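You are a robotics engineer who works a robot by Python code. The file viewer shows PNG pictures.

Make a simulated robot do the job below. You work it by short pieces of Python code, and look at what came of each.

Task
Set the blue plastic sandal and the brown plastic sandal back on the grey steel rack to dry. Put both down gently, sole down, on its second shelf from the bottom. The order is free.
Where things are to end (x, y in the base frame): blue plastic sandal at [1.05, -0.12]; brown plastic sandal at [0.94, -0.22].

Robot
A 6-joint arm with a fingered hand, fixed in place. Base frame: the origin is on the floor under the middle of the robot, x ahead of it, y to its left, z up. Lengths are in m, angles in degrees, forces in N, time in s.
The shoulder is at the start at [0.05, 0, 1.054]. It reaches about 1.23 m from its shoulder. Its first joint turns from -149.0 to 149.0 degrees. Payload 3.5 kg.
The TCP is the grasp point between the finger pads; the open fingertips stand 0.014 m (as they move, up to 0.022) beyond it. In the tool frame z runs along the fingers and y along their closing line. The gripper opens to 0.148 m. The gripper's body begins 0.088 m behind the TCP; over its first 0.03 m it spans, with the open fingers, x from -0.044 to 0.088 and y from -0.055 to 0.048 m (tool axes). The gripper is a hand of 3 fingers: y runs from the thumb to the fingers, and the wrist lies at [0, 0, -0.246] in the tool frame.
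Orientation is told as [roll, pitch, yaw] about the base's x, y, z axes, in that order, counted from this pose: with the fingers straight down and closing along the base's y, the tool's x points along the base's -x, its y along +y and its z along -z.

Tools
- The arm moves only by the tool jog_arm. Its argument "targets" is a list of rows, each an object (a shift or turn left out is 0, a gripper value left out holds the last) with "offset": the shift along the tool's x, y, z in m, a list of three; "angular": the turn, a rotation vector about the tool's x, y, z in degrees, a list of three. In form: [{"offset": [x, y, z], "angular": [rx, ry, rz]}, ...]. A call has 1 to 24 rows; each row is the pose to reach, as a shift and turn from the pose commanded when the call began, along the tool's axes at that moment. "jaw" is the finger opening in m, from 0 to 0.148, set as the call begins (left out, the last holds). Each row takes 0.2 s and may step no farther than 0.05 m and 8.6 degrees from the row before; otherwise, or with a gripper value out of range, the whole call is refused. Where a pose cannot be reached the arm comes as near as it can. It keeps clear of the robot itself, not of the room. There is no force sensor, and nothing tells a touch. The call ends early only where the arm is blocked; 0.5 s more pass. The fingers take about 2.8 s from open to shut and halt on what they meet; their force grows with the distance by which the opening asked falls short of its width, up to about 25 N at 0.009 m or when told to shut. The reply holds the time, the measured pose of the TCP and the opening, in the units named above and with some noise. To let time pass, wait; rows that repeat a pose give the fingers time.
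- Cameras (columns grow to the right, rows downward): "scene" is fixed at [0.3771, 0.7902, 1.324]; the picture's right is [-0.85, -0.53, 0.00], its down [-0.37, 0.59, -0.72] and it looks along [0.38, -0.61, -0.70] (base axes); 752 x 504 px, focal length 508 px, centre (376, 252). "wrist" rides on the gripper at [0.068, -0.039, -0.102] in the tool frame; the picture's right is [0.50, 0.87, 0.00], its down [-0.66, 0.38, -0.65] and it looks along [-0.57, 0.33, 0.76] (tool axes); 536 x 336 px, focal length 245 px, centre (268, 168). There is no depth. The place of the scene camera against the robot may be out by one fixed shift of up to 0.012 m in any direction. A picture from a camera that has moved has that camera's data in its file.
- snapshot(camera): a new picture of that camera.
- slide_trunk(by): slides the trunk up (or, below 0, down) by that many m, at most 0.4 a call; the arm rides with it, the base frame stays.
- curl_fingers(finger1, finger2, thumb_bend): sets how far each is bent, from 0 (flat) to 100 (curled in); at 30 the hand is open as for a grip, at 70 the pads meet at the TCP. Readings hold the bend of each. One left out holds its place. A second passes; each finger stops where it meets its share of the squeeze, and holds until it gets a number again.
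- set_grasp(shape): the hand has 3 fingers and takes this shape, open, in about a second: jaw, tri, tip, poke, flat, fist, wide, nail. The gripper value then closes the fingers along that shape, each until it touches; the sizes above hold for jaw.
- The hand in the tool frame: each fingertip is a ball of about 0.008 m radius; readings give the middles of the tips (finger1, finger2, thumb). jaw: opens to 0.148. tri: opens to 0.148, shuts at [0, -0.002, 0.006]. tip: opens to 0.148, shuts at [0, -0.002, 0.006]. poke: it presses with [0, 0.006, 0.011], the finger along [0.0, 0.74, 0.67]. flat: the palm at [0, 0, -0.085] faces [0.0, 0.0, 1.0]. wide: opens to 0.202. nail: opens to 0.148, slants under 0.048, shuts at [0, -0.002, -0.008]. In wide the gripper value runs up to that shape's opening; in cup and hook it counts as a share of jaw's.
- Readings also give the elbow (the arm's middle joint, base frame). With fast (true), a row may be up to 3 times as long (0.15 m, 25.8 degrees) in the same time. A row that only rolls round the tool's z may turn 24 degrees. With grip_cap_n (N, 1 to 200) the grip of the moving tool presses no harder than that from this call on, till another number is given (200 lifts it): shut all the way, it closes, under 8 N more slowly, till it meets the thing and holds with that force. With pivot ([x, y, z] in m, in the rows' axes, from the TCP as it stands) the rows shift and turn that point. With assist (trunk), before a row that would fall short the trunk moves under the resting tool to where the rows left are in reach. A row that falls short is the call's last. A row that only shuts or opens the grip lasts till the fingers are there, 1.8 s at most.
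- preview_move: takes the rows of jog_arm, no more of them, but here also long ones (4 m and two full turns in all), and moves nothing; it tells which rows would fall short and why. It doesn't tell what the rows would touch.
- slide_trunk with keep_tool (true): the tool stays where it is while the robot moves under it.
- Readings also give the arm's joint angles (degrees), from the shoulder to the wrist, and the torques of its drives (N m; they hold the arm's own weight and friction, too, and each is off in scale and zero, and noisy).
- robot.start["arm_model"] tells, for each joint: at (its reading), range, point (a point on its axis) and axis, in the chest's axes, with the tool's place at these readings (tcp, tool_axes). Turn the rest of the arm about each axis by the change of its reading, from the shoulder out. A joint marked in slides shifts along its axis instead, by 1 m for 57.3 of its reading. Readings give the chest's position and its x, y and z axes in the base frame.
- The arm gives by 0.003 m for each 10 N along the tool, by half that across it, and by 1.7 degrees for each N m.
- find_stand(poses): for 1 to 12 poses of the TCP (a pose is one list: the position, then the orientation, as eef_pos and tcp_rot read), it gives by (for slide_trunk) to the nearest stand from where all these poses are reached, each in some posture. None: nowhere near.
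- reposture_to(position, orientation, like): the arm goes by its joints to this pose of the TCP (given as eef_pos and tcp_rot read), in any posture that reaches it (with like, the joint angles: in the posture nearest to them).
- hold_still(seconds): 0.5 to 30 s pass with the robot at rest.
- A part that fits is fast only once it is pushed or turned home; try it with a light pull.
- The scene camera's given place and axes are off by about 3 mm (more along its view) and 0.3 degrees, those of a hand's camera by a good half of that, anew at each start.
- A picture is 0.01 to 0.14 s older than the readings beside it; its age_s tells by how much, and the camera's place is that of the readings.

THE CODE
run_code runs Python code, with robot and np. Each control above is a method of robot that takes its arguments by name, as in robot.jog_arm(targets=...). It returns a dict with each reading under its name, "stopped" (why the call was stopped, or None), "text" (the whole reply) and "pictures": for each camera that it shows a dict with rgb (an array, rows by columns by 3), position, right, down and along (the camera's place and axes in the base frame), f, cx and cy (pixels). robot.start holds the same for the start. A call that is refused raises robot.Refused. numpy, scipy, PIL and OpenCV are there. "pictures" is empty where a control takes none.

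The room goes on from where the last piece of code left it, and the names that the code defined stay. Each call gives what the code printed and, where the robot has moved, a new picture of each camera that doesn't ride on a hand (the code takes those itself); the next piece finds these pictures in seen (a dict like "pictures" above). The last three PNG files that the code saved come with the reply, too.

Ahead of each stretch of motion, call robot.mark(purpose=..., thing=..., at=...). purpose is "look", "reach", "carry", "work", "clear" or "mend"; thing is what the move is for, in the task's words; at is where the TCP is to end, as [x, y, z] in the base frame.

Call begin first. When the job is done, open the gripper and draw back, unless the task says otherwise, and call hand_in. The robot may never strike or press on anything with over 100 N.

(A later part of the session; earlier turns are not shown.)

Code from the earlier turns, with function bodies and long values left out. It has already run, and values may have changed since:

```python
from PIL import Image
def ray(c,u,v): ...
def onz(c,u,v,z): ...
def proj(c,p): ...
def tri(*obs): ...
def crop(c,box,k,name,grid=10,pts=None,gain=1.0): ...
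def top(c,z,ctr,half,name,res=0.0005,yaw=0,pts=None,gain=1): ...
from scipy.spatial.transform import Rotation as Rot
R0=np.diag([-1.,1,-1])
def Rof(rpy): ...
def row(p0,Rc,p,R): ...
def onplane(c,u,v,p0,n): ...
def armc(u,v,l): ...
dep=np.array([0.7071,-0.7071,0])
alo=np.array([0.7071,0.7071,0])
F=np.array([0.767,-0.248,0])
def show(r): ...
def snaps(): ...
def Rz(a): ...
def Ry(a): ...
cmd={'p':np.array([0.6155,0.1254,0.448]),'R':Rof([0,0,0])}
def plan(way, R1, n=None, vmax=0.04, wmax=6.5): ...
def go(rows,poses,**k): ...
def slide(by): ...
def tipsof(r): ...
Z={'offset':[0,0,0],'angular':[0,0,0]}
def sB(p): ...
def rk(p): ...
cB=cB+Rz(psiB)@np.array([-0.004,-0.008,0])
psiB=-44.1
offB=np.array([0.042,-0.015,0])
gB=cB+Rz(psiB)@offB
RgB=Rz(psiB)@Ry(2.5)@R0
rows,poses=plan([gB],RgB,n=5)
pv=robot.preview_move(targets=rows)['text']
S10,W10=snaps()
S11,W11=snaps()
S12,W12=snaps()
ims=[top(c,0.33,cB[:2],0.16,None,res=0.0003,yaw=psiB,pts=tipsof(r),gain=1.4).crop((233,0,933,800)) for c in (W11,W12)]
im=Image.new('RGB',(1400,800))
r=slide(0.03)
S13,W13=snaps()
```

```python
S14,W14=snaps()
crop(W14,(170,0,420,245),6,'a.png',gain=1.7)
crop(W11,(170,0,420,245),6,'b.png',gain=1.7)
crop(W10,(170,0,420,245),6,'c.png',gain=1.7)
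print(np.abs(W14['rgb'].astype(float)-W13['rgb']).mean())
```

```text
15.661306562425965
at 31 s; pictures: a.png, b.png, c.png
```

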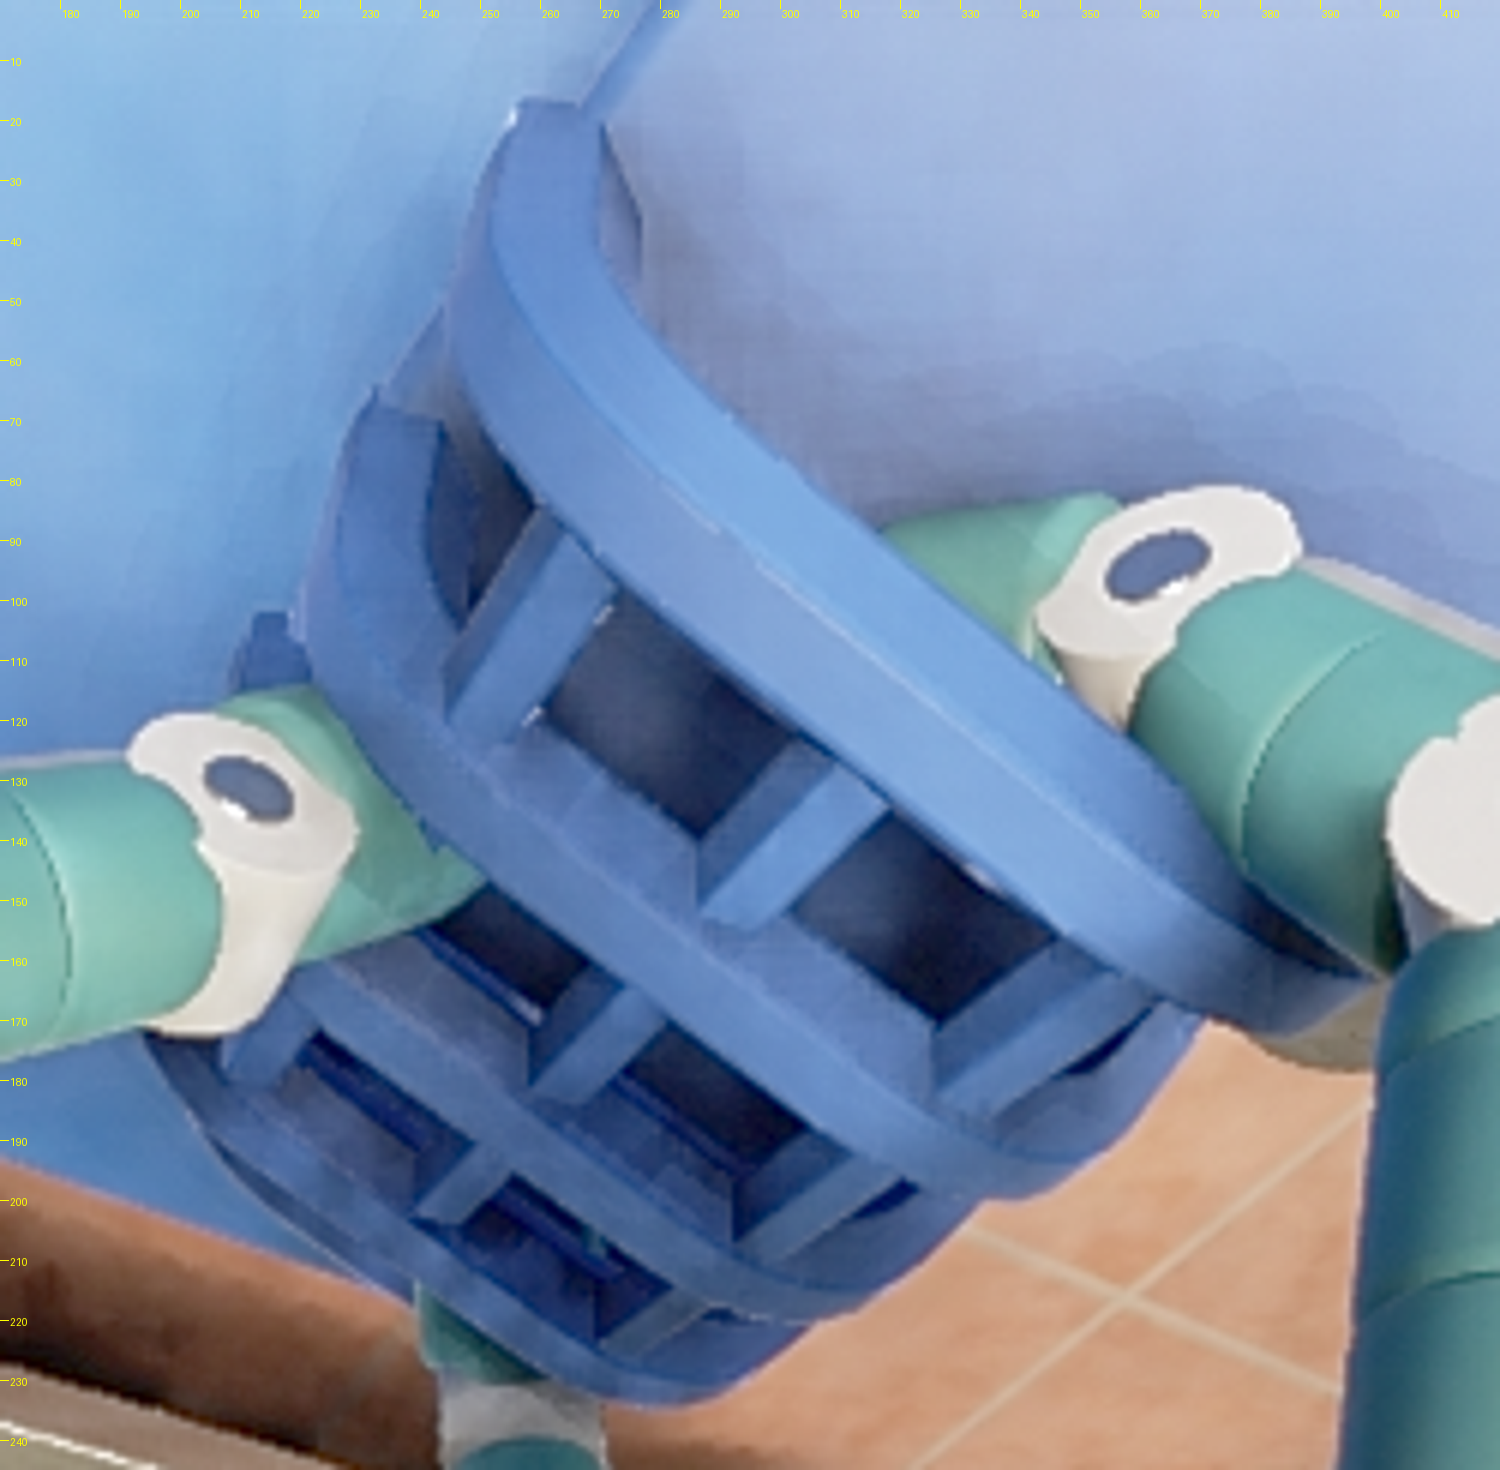

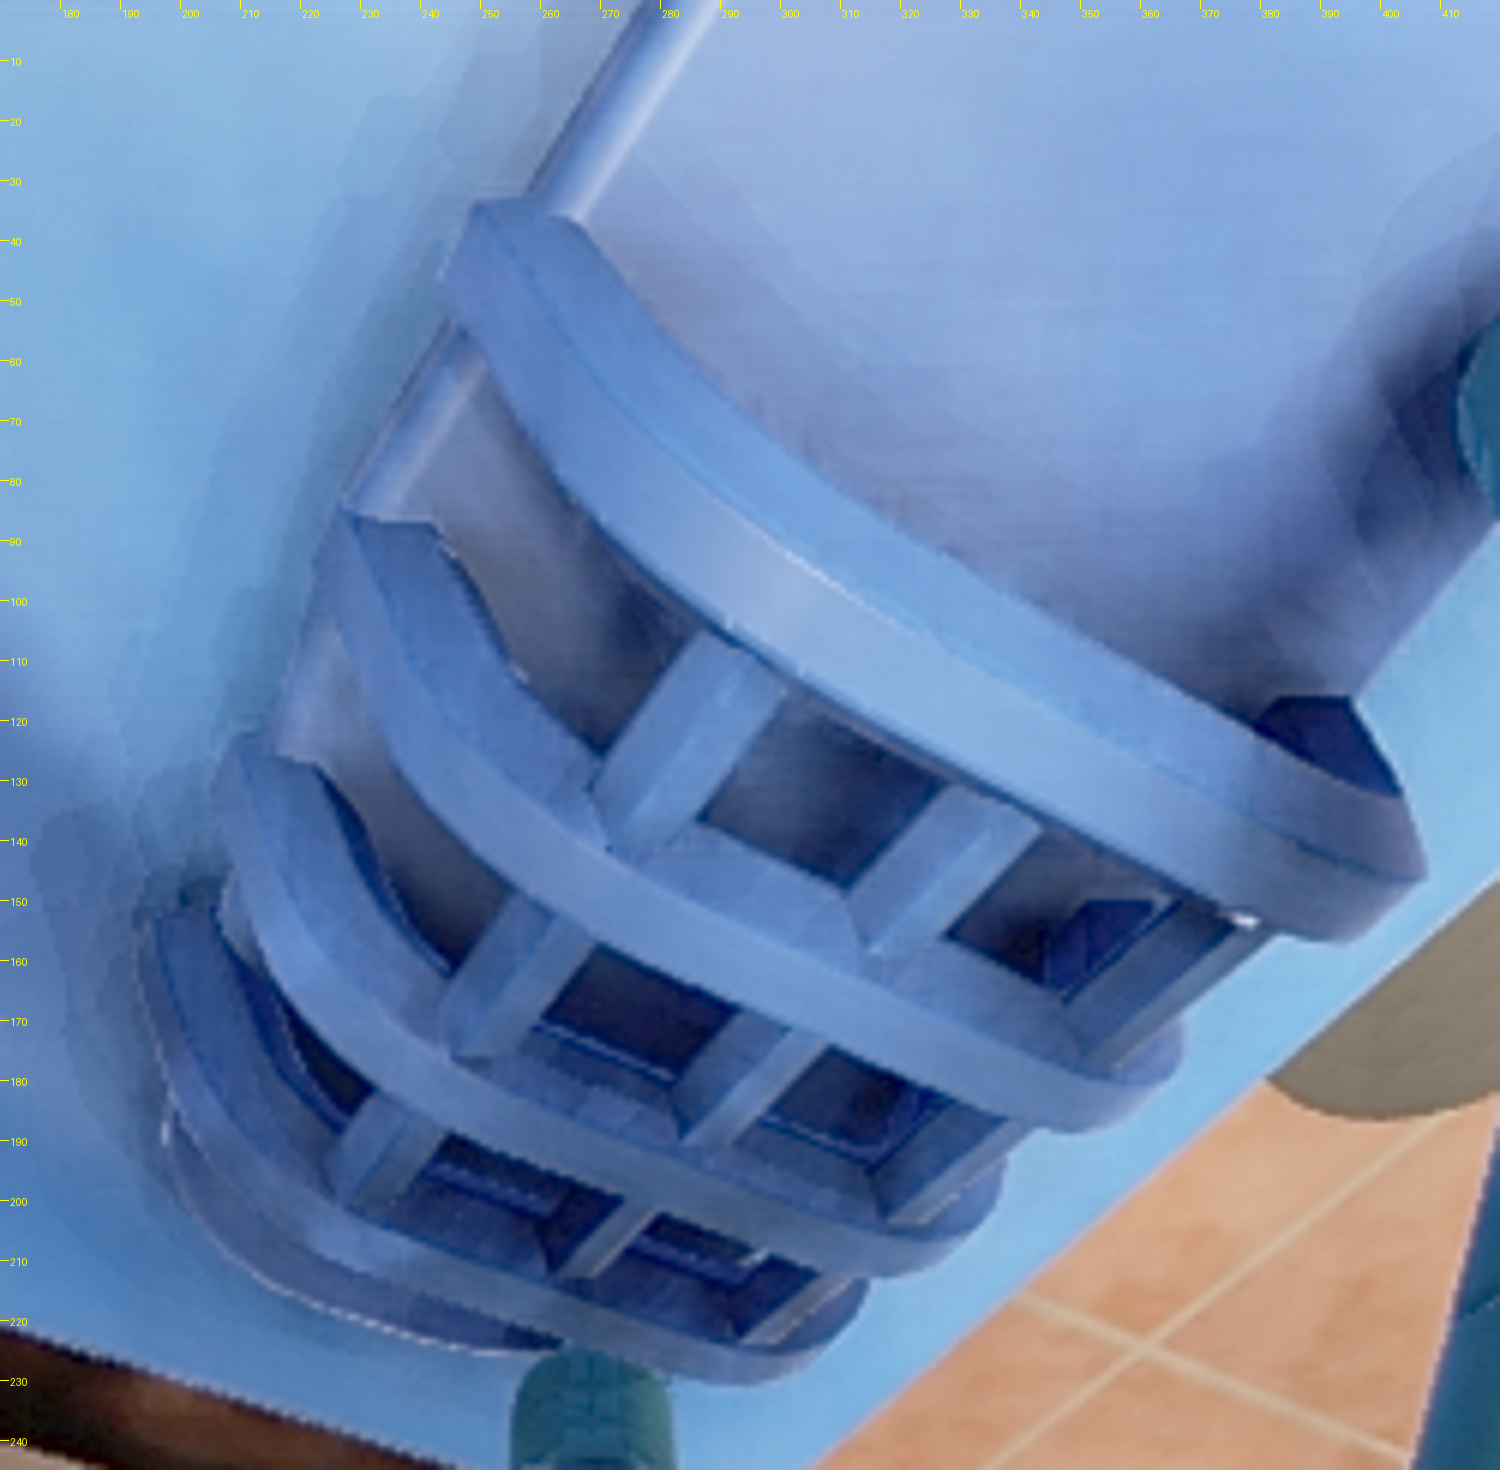

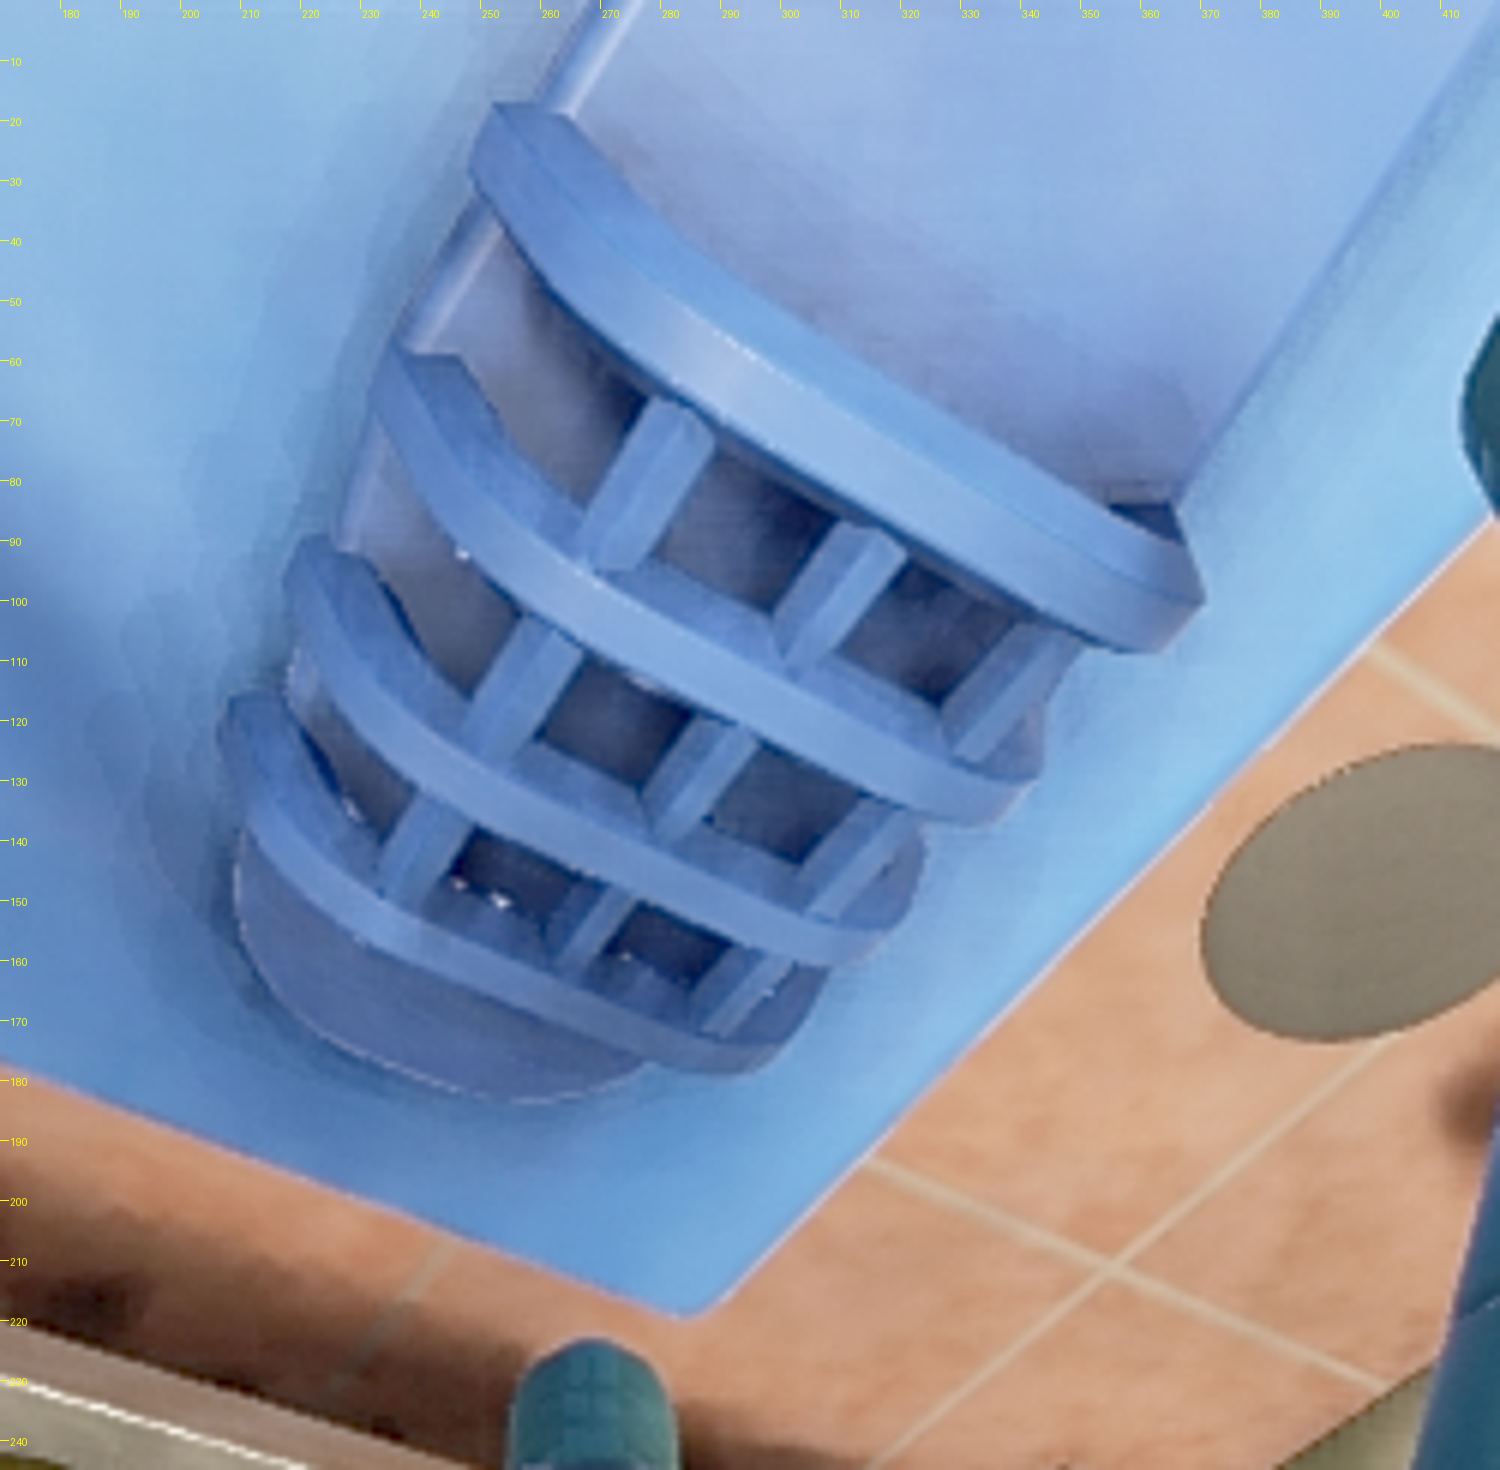

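```python
from scipy.optimize import least_squares
def px(X,Y): return (170+X/6,Y/6)
FE=[((495,103),(472,207),(518,98)),((570,115),(578,220),(603,122)),((458,355),(433,524),(443,423)),((398,345),(346,512),(378,390)),((300,540),(232,735),(254,615)),
((773,620),(845,895),(697,845)),((788,668),(868,955),(700,912)),((640,795),(670,1085),(528,1030)),((655,838),(682,1140),(530,1090)),
((940,710),(1060,1005),(933,1035)),((955,752),(1085,1062),(933,1098)),((800,865),(872,1170),(733,1180)),((808,905),(888,1215),(735,1242)),((590,565),(605,850),(447,725))]
M=[]
for a,b,c in FE:
    p,e=tri((W10,*px(*a)),(W11,*px(*b))); m=sB(p)-[0,0,0.30]; M.append(m); print(m,e)
M=np.array(M)
# sole outline (top edge), sandal frame
half=[(-0.125,0),(-0.125,0.018),(-0.122,0.026),(-0.114,0.031),(-0.08,0.0345),(-0.04,0.0385),(0,0.0425),(0.028,0.045),(0.06,0.042),(0.09,0.038),(0.105,0.034),(0.117,0.025),(0.123,0.013),(0.125,0)]
OUT=np.array(half+[(a,-b) for a,b in half[-2:0:-1]])
def model(Rs,ts,z): return [Rs@np.array([a,b,z])+ts for a,b in OUT]
def fit(obs,x0):
    def res(x):
        Rs=Rot.from_euler('xyz',x[3:],degrees=True).as_matrix()
        return np.concatenate([w*(proj(c,Rs@m+x[:3])-np.array(uv)) for c,m,uv,w in obs])
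    o=least_squares(res,x0,x_scale=[.001]*3+[1]*3,loss='soft_l1'); return o.x,np.round(o.fun,1)
obs=[(W14,m,px(*f[2]),1) for m,f in zip(M,FE)]
x,e=fit(obs,np.r_[cB[:2],0.33,0,0,psiB]); print(x,e)
Rs=Rot.from_euler('xyz',x[3:],degrees=True).as_matrix()
crop(S14,(340,310,460,480),7,'b.png',pts=model(Rs,x[:3],0.016)+model(Rs,x[:3],0.0))
crop(S10,(340,310,460,480),7,'c.png',pts=model(Rz(psiB),cB+[0,0,.3],0.016))
```

```text
[-0.0034 -0.0493  0.0473] [array([-1.6, -0.6]), array([2.3, 0.8])]
[-0.0038 -0.0421  0.0323] [array([-1.7,  0.1]), array([ 2.3, -0.2])]
[ 0.0213 -0.041   0.0274] [array([-1. , -0.2]), array([1.4, 0.3])]
[ 0.0225 -0.0473  0.031 ] [array([-1.3, -0.6]), array([1.7, 0.7])]
[ 0.0519 -0.0473  0.0179] [array([-0.9, -0.4]), array([1.2, 0.5])]
[ 0.0244 -0.0021  0.0463] [array([-2. ,  0.6]), array([ 2.7, -0.7])]
[0.0275 0.002  0.048 ] [array([-1.7,  0.5]), array([ 2.3, -0.6])]
[ 0.0504 -0.0021  0.0433] [array([-1.3,  0.1]), array([ 1.7, -0.1])]
[0.0535 0.0013 0.0459] [array([-1.8,  0.2]), array([ 2.3, -0.2])]
[0.0241 0.0198 0.0468] [array([-2.2,  0.9]), array([ 2.9, -1. ])]
[0.0261 0.0227 0.0506] [array([-1.9,  0.8]), array([ 2.6, -0.9])]
[0.0486 0.0188 0.0453] [array([-1.6,  0.4]), array([ 2.1, -0.4])]
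[0.0523 0.0228 0.0462] [array([-1.2,  0.3]), array([ 1.5, -0.3])]
[ 0.0248 -0.0241  0.0564] [array([-1.7,  0.1]), array([ 2.4, -0.1])]
[  0.6496   0.2988   0.3341  18.7049   3.3189 -51.403 ] [-11.4  -6.2   0.    3.3   0.1   0.5  -3.   -0.    0.5  -0.    4.    0.9
   5.    1.3   1.   -0.3   0.7  -0.3  -0.8   0.1  -0.1   0.2  -2.4   0.2
  -2.1  -0.8   1.4  -4.1]
at 31 s; pictures: b.png, c.png
```

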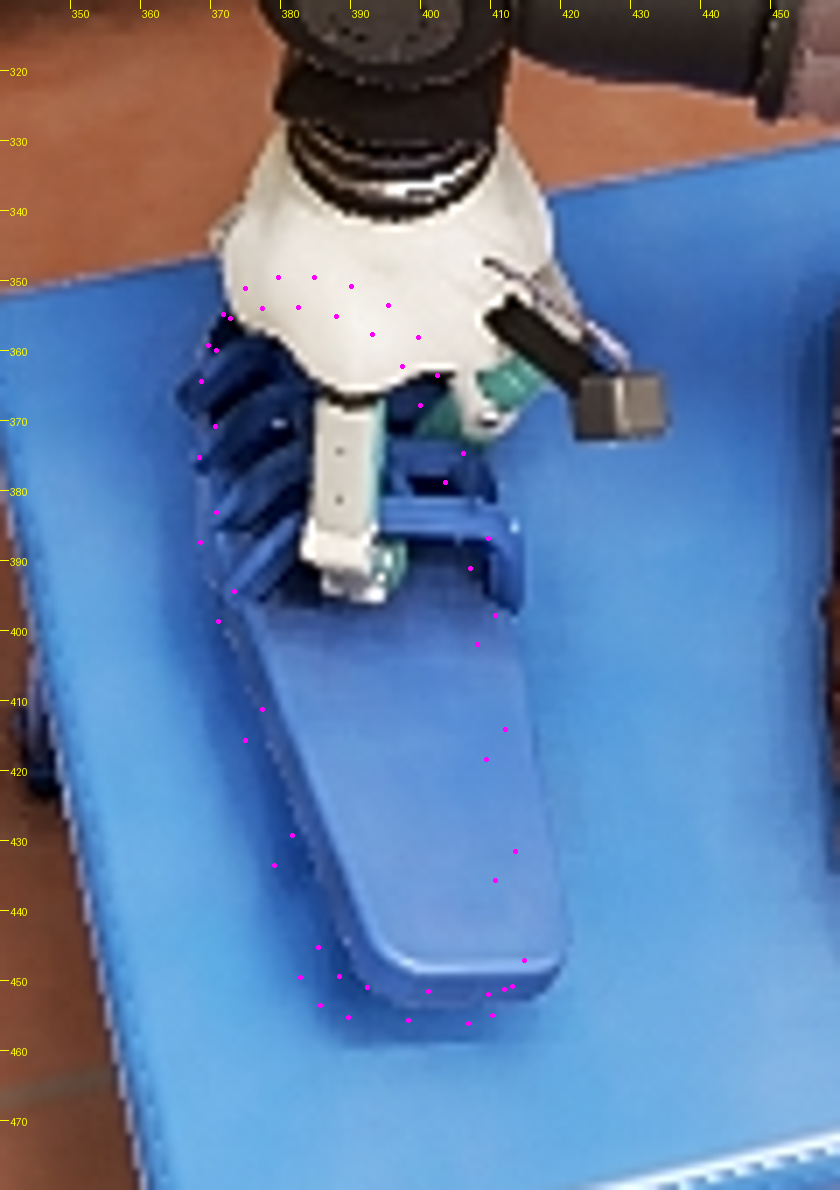

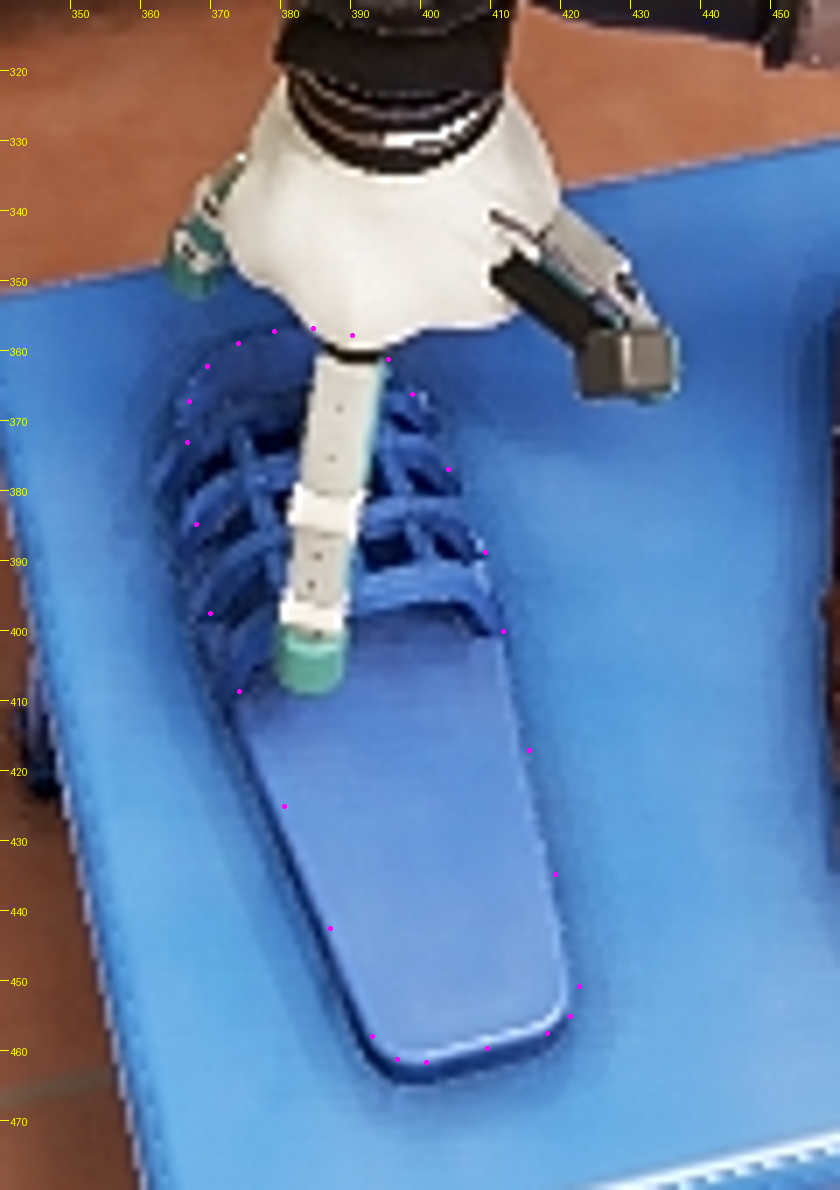

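```python
zs=[0.0125,0.016,0.016,0.013,0.0125,0.0445,0.049,0.040,0.0445,0.0445,0.049,0.040,0.0445,0.049]
M=np.array([sB(onz(W11,*px(*f[1]),0.30+z))-[0,0,.3] for f,z in zip(FE,zs)]); print(M)
SF=[((397.5,460.5),(397,447.3),0.0155),((419.5,455.5),(419.5,447.3),0.0155),((362,379),(365.5,367),0.013),((411,400),(413,397),0.013)]
MS=[sB(onz(S10,*a,0.30+z))-[0,0,.3] for a,b,z in SF]; print(MS)
obs=[(W14,m,px(*f[2]),1) for m,f in zip(M,FE)]+[(S14,m,f[1],3 if i<2 else 1) for i,(m,f) in enumerate(zip(MS,SF))]
x,e=fit(obs,np.r_[cB[:2],0.33,0,0,psiB]); print(x,e)
Rs=Rot.from_euler('xyz',x[3:],degrees=True).as_matrix()
crop(S14,(340,310,460,480),7,'b.png',pts=model(Rs,x[:3],0.016)+model(Rs,x[:3],0.0))
crop(W14,(170,0,536,245),4,'a.png',gain=1.5,pts=[p for p in model(Rs,x[:3],0.016) if (p-W14['position'])@W14['along']>0.02]+[Rs@m+x[:3] for m in M])
print('tips in the sandal frame',[Rs.T@(t-x[:3]) for t in tipsof(r)])
print('lowest',min(p[2] for p in model(Rs,x[:3],0)))
```

```text
[[ 0.003  -0.0483  0.0125]
 [-0.0008 -0.0411  0.016 ]
 [ 0.0257 -0.0403  0.016 ]
 [ 0.0296 -0.047   0.013 ]
 [ 0.0551 -0.0477  0.0125]
 [ 0.0262 -0.0019  0.0445]
 [ 0.0277  0.0006  0.049 ]
 [ 0.0533 -0.001   0.04  ]
 [ 0.0552  0.0011  0.0445]
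 [ 0.0265  0.0208  0.0445]
 [ 0.028   0.0233  0.049 ]
 [ 0.0533  0.0221  0.04  ]
 [ 0.0542  0.0237  0.0445]
 [ 0.0293 -0.0224  0.049 ]]
[array([-0.1205,  0.0239,  0.0155]), array([-0.1213, -0.0219,  0.0155]), array([0.0798, 0.0517, 0.013 ]), array([ 0.0026, -0.0413,  0.013 ])]
[  0.6413   0.2995   0.3404  18.2756   6.9706 -47.2337] [ 0.   0.6  0.1 -0.1 -0.2 -1.  -0.7  1.  -0.1 -2.1  0.6  0.5 -0.  -0.2
  1.9 -0.1 -0.1 -0.8 -0.8  0.3 -0.2  0.6  1.3  1.1  0.4 -1.1 -1.3  0.1
  0.8 -0.3 -0.9  1.1  0.1 -0.2 -0.4 -0.2]
tips in the sandal frame [array([0.0126, 0.0037, 0.0274]), array([0.0868, 0.0129, 0.0283]), array([ 0.0434, -0.0211,  0.04  ])]
lowest 0.3170910796078586
at 31 s; pictures: b.png, a.png
```

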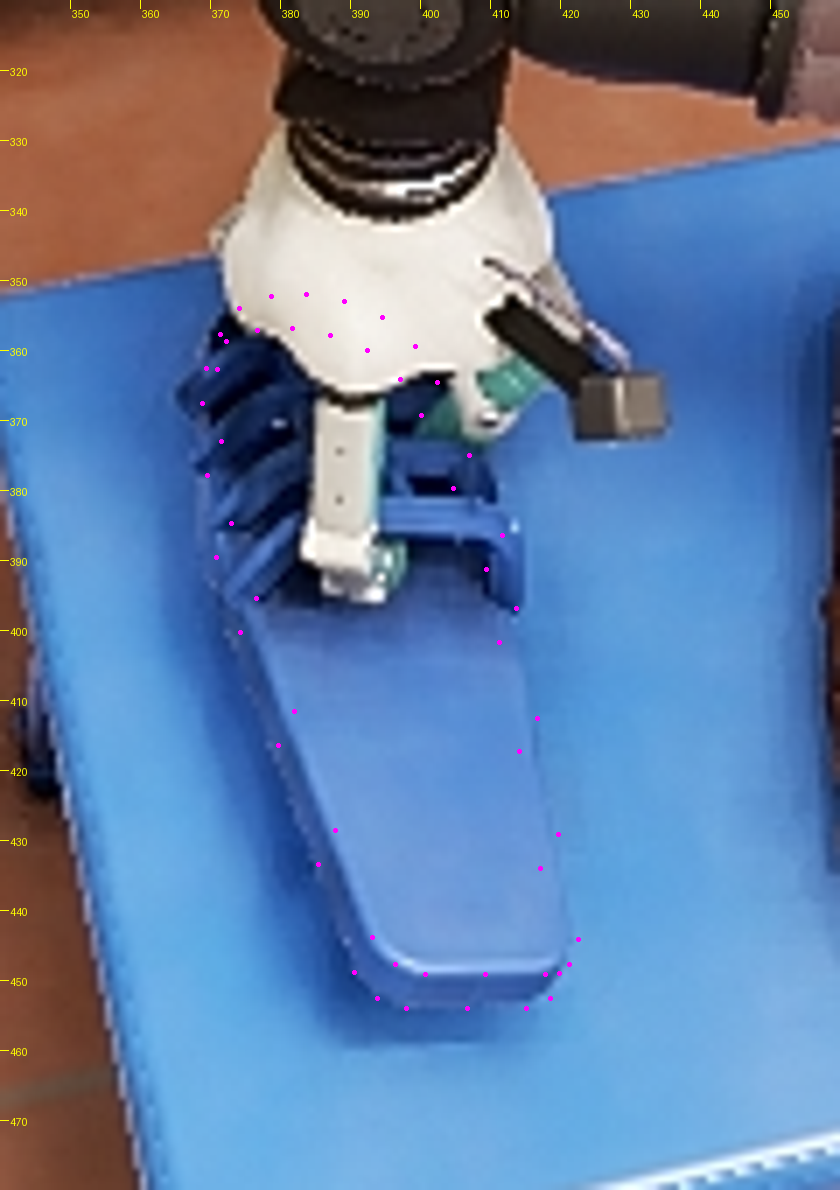

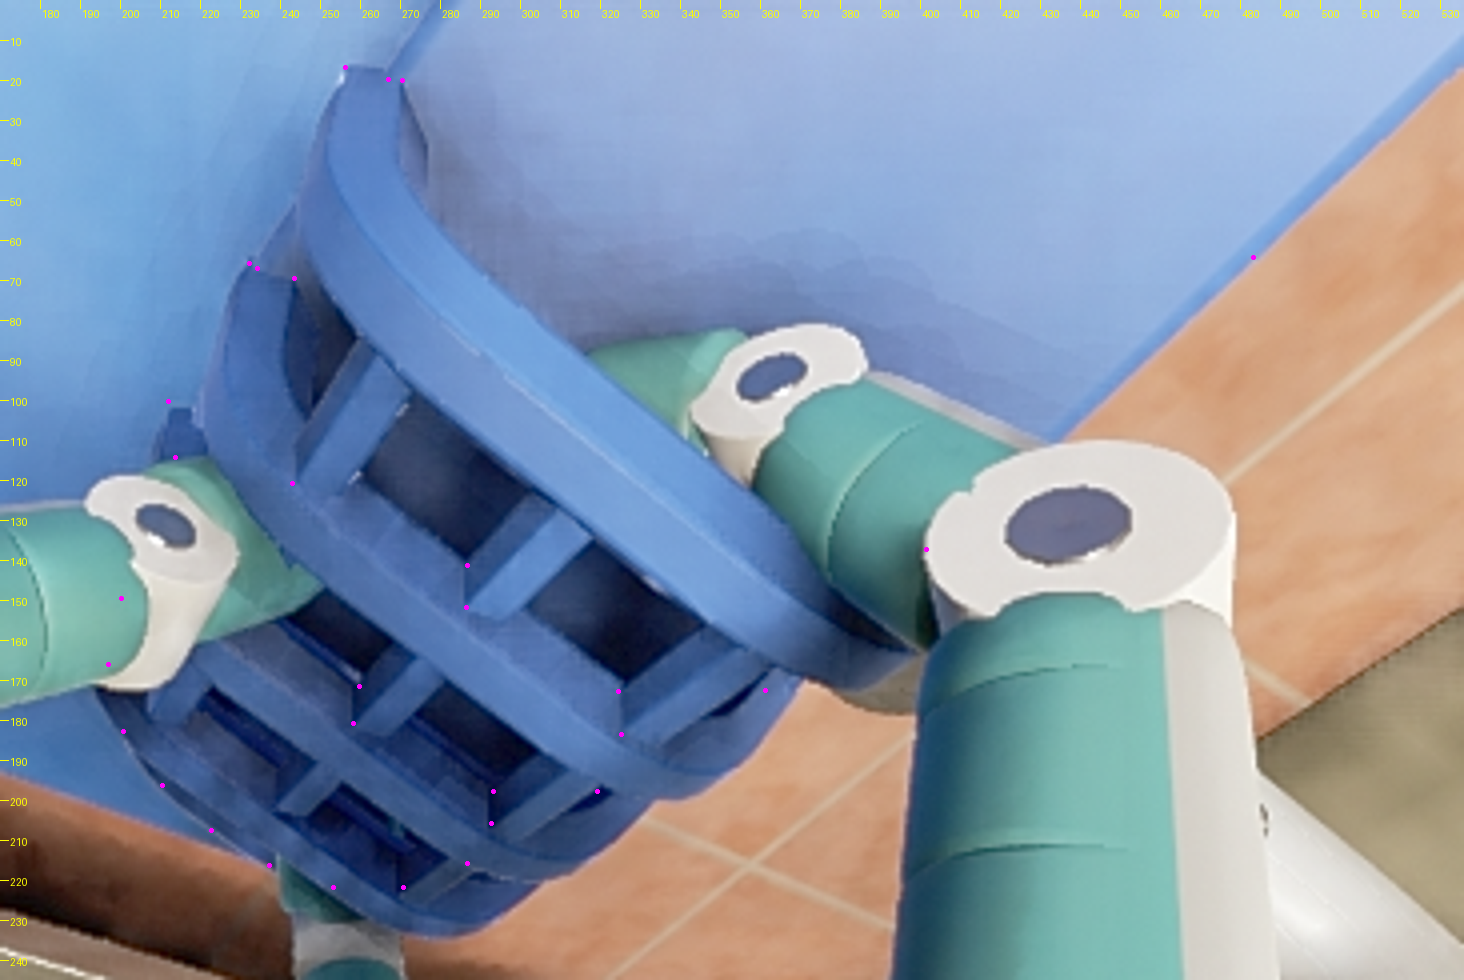

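```python
def Rx(a): return Rot.from_euler('x',a,degrees=True).as_matrix()
# in-hand pose (tool frame)
pT=np.array([0.6626,0.2549,0.3664]); RT=Rof([0.1,2.3,-44.2])
Rts=RT.T@Rs; tts=RT.T@(x[:3]-pT)
def hand_for(c,z,yaw,pitch=0,roll=0):
    Rw=Rz(yaw)@Ry(pitch)@Rx(roll); R=Rw@Rts.T
    low=min((Rw@np.array([a,b,0]))[2] for a,b in OUT)
    return np.array([c[0],c[1],z-low])-R@tts,R
def armpts(p,R):
    w=p-0.246*R[:,2]; a=np.r_[w[:2]-[0.05,0],0]; rr=np.linalg.norm(a); a/=rr; n=np.array([-a[1],a[0],0])
    post=np.array([0.767,-0.25,0])-[0.05,0,0]
    return dict(wrist=rk(w),r=round(rr,4),bracket=rk(w-0.122*a-0.008*n+[0,0,0.076]),postgap=round(float(-post@n),3),cam=rk(p+R@np.array([0.08,-0.046,-0.11])))
for pr in [(0,0),(1.5,3)]:
    p,R=hand_for((1.056,-0.127),0.55,135,*pr); print(pr,p,rk(p),Rot.from_matrix(R@R0).as_euler('xyz',degrees=True),armpts(p,R))
    print('  thumb open',rk(p+R@np.array([0,-0.07,0.006])),'knuckle',rk(p+R@np.array([0,-0.075,-0.045])))
pP,RP=hand_for((1.056,-0.127),0.55,135,1.0,2.0)
zw_now=cmd['p'][2]-0.246*cmd['R'][2,2]; zw_P=pP[2]-0.246*RP[2,2]
up=zw_P+0.02-zw_now; print('up',up)
r=slide(float(up))
S15,W15=snaps()
Image.fromarray(W15['rgb']).resize((1608,1008),Image.BICUBIC).save('a.png')
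```

```text
(0, 0) [ 1.0279 -0.0932  0.5845] [0.2939 0.0751 0.5845] [-18.5529  -3.4729 139.3491] {'wrist': array([0.2169, 0.0951, 0.8173]), 'r': np.float64(0.9515), 'bracket': array([0.1401, 0.    , 0.8933]), 'postgap': 0.124, 'cam': array([0.3091, 0.1612, 0.6984])}
  thumb open [0.3621 0.0709 0.6011] knuckle [0.3508 0.0748 0.6509]
(1.5, 3) [ 1.0286 -0.0913  0.5876] [0.2957 0.0742 0.5876] [-15.4464  -2.1995 139.1561] {'wrist': array([0.231 , 0.088 , 0.8246]), 'r': np.float64(0.954), 'bracket': array([ 0.1526, -0.0058,  0.9006]), 'postgap': 0.137, 'cam': array([0.3168, 0.1573, 0.7028])}
  thumb open [0.3646 0.0697 0.6005] knuckle [0.356  0.0722 0.6509]
up 0.23025604293764956
None
t: 33.6
eef_pos: [0.6642, 0.2547, 0.5976]
tcp_rot: [0.1, 2.2, -44.2]
gripper_width: 0.0549
shape: jaw
bend: [58.0, 50.0, 60.0]
fingertips: [[0.0308, 0.0106, 0.0022], [-0.0438, 0.0151, 0.0045], [0.0013, -0.0185, 0.0005]]
joint angles: [-21.8, 0.0, 7.2, 5.8, 2.1, -90.8, -24.1]
joint torques: [-0.31, 0.02, 0.11, 0.23, 0.13, -0.04, 0.03]
elbow: [0.5736, 0.2091, 0.8429]
trunk travel left (down, up): [-0.357, 0.613]
chest position: [-0.0003, 0.0006, 0.8433]
chest axes: [[1.0, 0.0, -0.0001], [0.0, 1.0, -0.0001], [0.0001, 0.0001, 1.0]]
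at 34 s; pictures: scene, a.png
```

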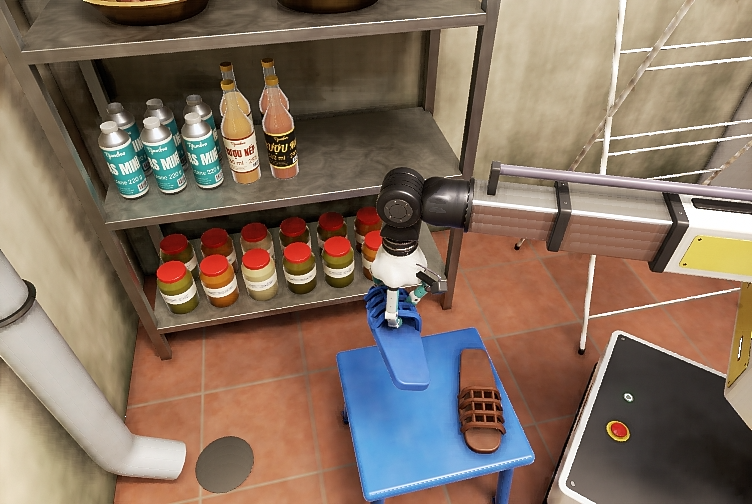

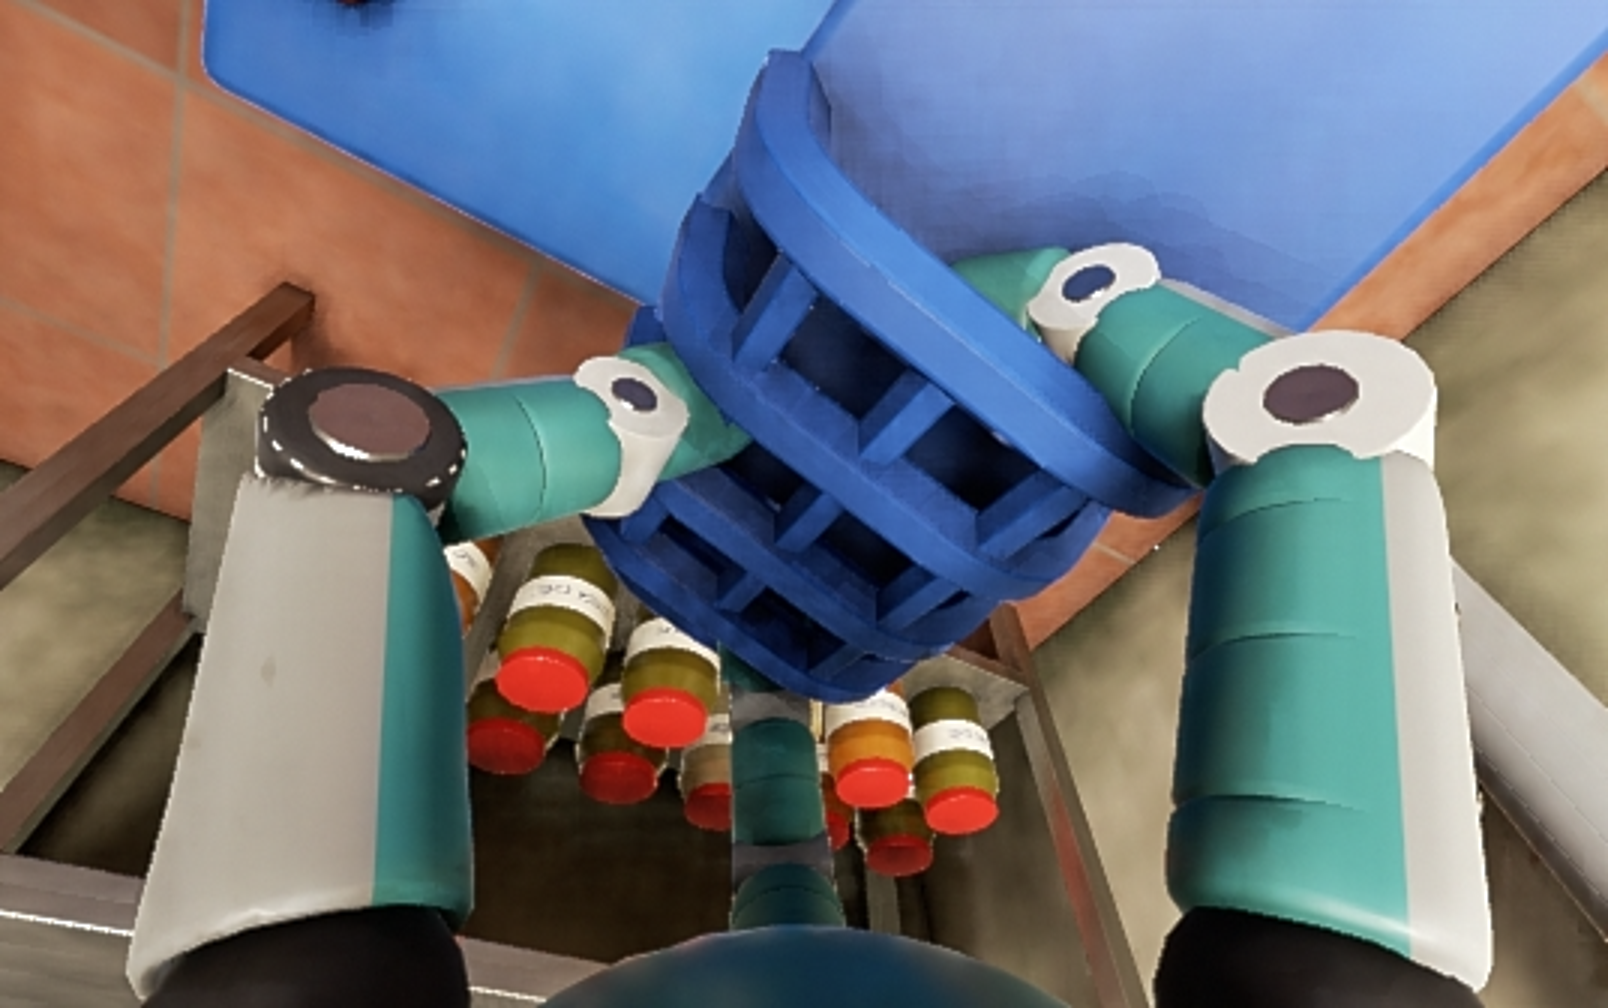

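```python
o,d1=ray(S15,105.3,223.3);_,d2=ray(S15,461,174); nS=np.cross(d1,d2)
for u,v in [(1,304.3),(42,310.3),(157,330.3),(180,333.5)]:
    print(rk(onplane(W15,u,v,o,nS)))
print('shelf1 corner',rk(tri((S15,446,280),(W15,76,123))[0]), 'foot',rk(tri((S15,442,309),(W15,104.5,98.5))[0]))
def plan2(xy_way,Rfun,ts):
    from scipy.interpolate import CubicSpline
    p0,Rc=cmd['p'],cmd['R']
    pts=np.array([p0[:2]]+[np.array(w[:2]) for w in xy_way])
    d=np.r_[0,np.cumsum(np.linalg.norm(np.diff(pts,axis=0),axis=1))]
    cs=CubicSpline(d/d[-1],pts,bc_type='natural'); zw=p0[2]-0.246*Rc[2,2]
    rows=[];poses=[]
    for t in ts:
        R=Rfun(t); p=np.r_[cs(t),zw+0.246*R[2,2]]; rows.append(row(p0,Rc,p,R)); poses.append((p,R))
    return rows,poses
def rp(u,d): return F+alo*u+dep*d
# body tilt now and at the end; yaw about the vertical between
B0=Rz(44.1)@cmd['R']; B1=Rz(-135-3.1)@RP
rvb=Rot.from_matrix(B1@B0.T).as_rotvec(); print(np.degrees(rvb))
YEND=-221.9
def Rfun(t): return Rz(-44.1+t*(YEND+44.1))@Rot.from_rotvec(rvb*t).as_matrix()@B0
st=np.array([3.2,6.2]+[8.1]*20+[6.2,3.2]); ts=np.cumsum(st)/st.sum()
pre=rp(0.29,-0.20)
rows,poses=plan2([pre],Rfun,ts)
print([round(float(np.linalg.norm(q['angular'])),1) for q in rows])
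print(max(np.degrees(Rot.from_matrix(poses[i+1][1]@poses[i][1].T).magnitude()) for i in range(23)))
for p,R in poses[::3]+[poses[-1]]:
    pts=np.array([rk(q) for q in model(R@Rts,p+R@tts,0)]); print(p,'sandal max depth',pts[:,1].max(),'low',pts[:,2].min())
print(robot.preview_move(targets=rows)['text'])
```

```text
[ 0.1137 -0.0028  0.5525]
[ 0.1606 -0.001   0.5511]
[ 0.3234 -0.0043  0.5537]
[ 0.3621 -0.0027  0.5525]
shelf1 corner [ 0.0542 -0.1188  0.2843] foot [ 0.0023 -0.0125  0.0208]
[-16.436   -5.2509   1.0949]
[3.1, 9.2, 17.2, 25.1, 33.1, 41.0, 49.0, 56.9, 64.9, 72.8, 80.8, 88.7, 96.6, 104.5, 112.5, 120.4, 128.3, 136.2, 144.0, 151.9, 159.8, 167.6, 173.6, 176.7]
7.954133713477435
[0.6662 0.2515 0.5965] sandal max depth -0.3468 low 0.5472
[0.6869 0.2322 0.5966] sandal max depth -0.3168 low 0.5487
[0.7094 0.2113 0.5971] sandal max depth -0.2932 low 0.5508
[0.7319 0.1903 0.598 ] sandal max depth -0.2771 low 0.5533
[0.7544 0.1694 0.5993] sandal max depth -0.2388 low 0.5564
[0.7769 0.1485 0.601 ] sandal max depth -0.1534 low 0.5598
[0.7994 0.1275 0.6031] sandal max depth -0.0848 low 0.5638
[0.8219 0.1066 0.6055] sandal max depth -0.0408 low 0.5682
[0.8306 0.0985 0.6066] sandal max depth -0.0307 low 0.57
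every row is in reach
fingertips at the last pose, as now bent (base frame): [[0.847, 0.072, 0.601], [0.788, 0.118, 0.6], [0.841, 0.112, 0.612]]
at 34 s; pictures: scene
```

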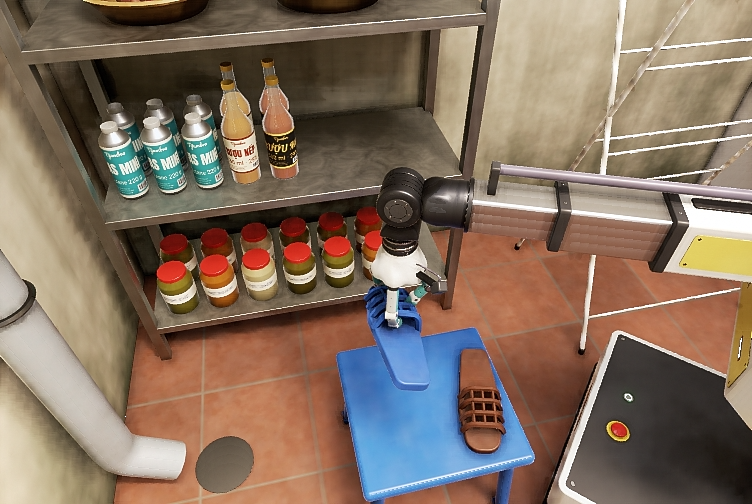

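```python
robot.mark(purpose='carry',thing='blue plastic sandal',at=[float(v) for v in pP])
r=go(rows,poses)
S16,W16=snaps()
pT2=np.array(r['eef_pos']);RT2=Rof(r['tcp_rot'])
Image.fromarray(W16['rgb']).resize((1608,1008),Image.BICUBIC).save('a.png')
crop(S16,(280,130,460,330),6,'b.png',pts=model(RT2@Rts,pT2+RT2@tts,0.016),gain=1.2)
```

```text
None
t: 38.8
eef_pos: [0.8299, 0.0978, 0.6075]
tcp_rot: [-16.4, -2.6, 139.2]
gripper_width: 0.0548
shape: jaw
bend: [58.0, 50.0, 60.0]
fingertips: [[0.0308, 0.0106, 0.0022], [-0.0438, 0.0151, 0.0045], [0.0013, -0.0185, 0.0005]]
joint angles: [-3.0, 0.0, 9.3, 8.1, 13.7, -80.5, 133.1]
joint torques: [-0.29, 0.02, -0.57, -0.02, 0.24, 0.18, -0.06]
elbow: [0.6906, 0.0326, 0.8424]
joints allow a turn about the tool's z of: [40.0, -300.0]
trunk travel left (down, up): [-0.357, 0.613]
chest position: [-0.0002, 0.0006, 0.8436]
chest axes: [[1.0, 0.0, -0.0002], [0.0, 1.0, -0.0001], [0.0002, 0.0001, 1.0]]
at 39 s; pictures: scene, a.png, b.png
```

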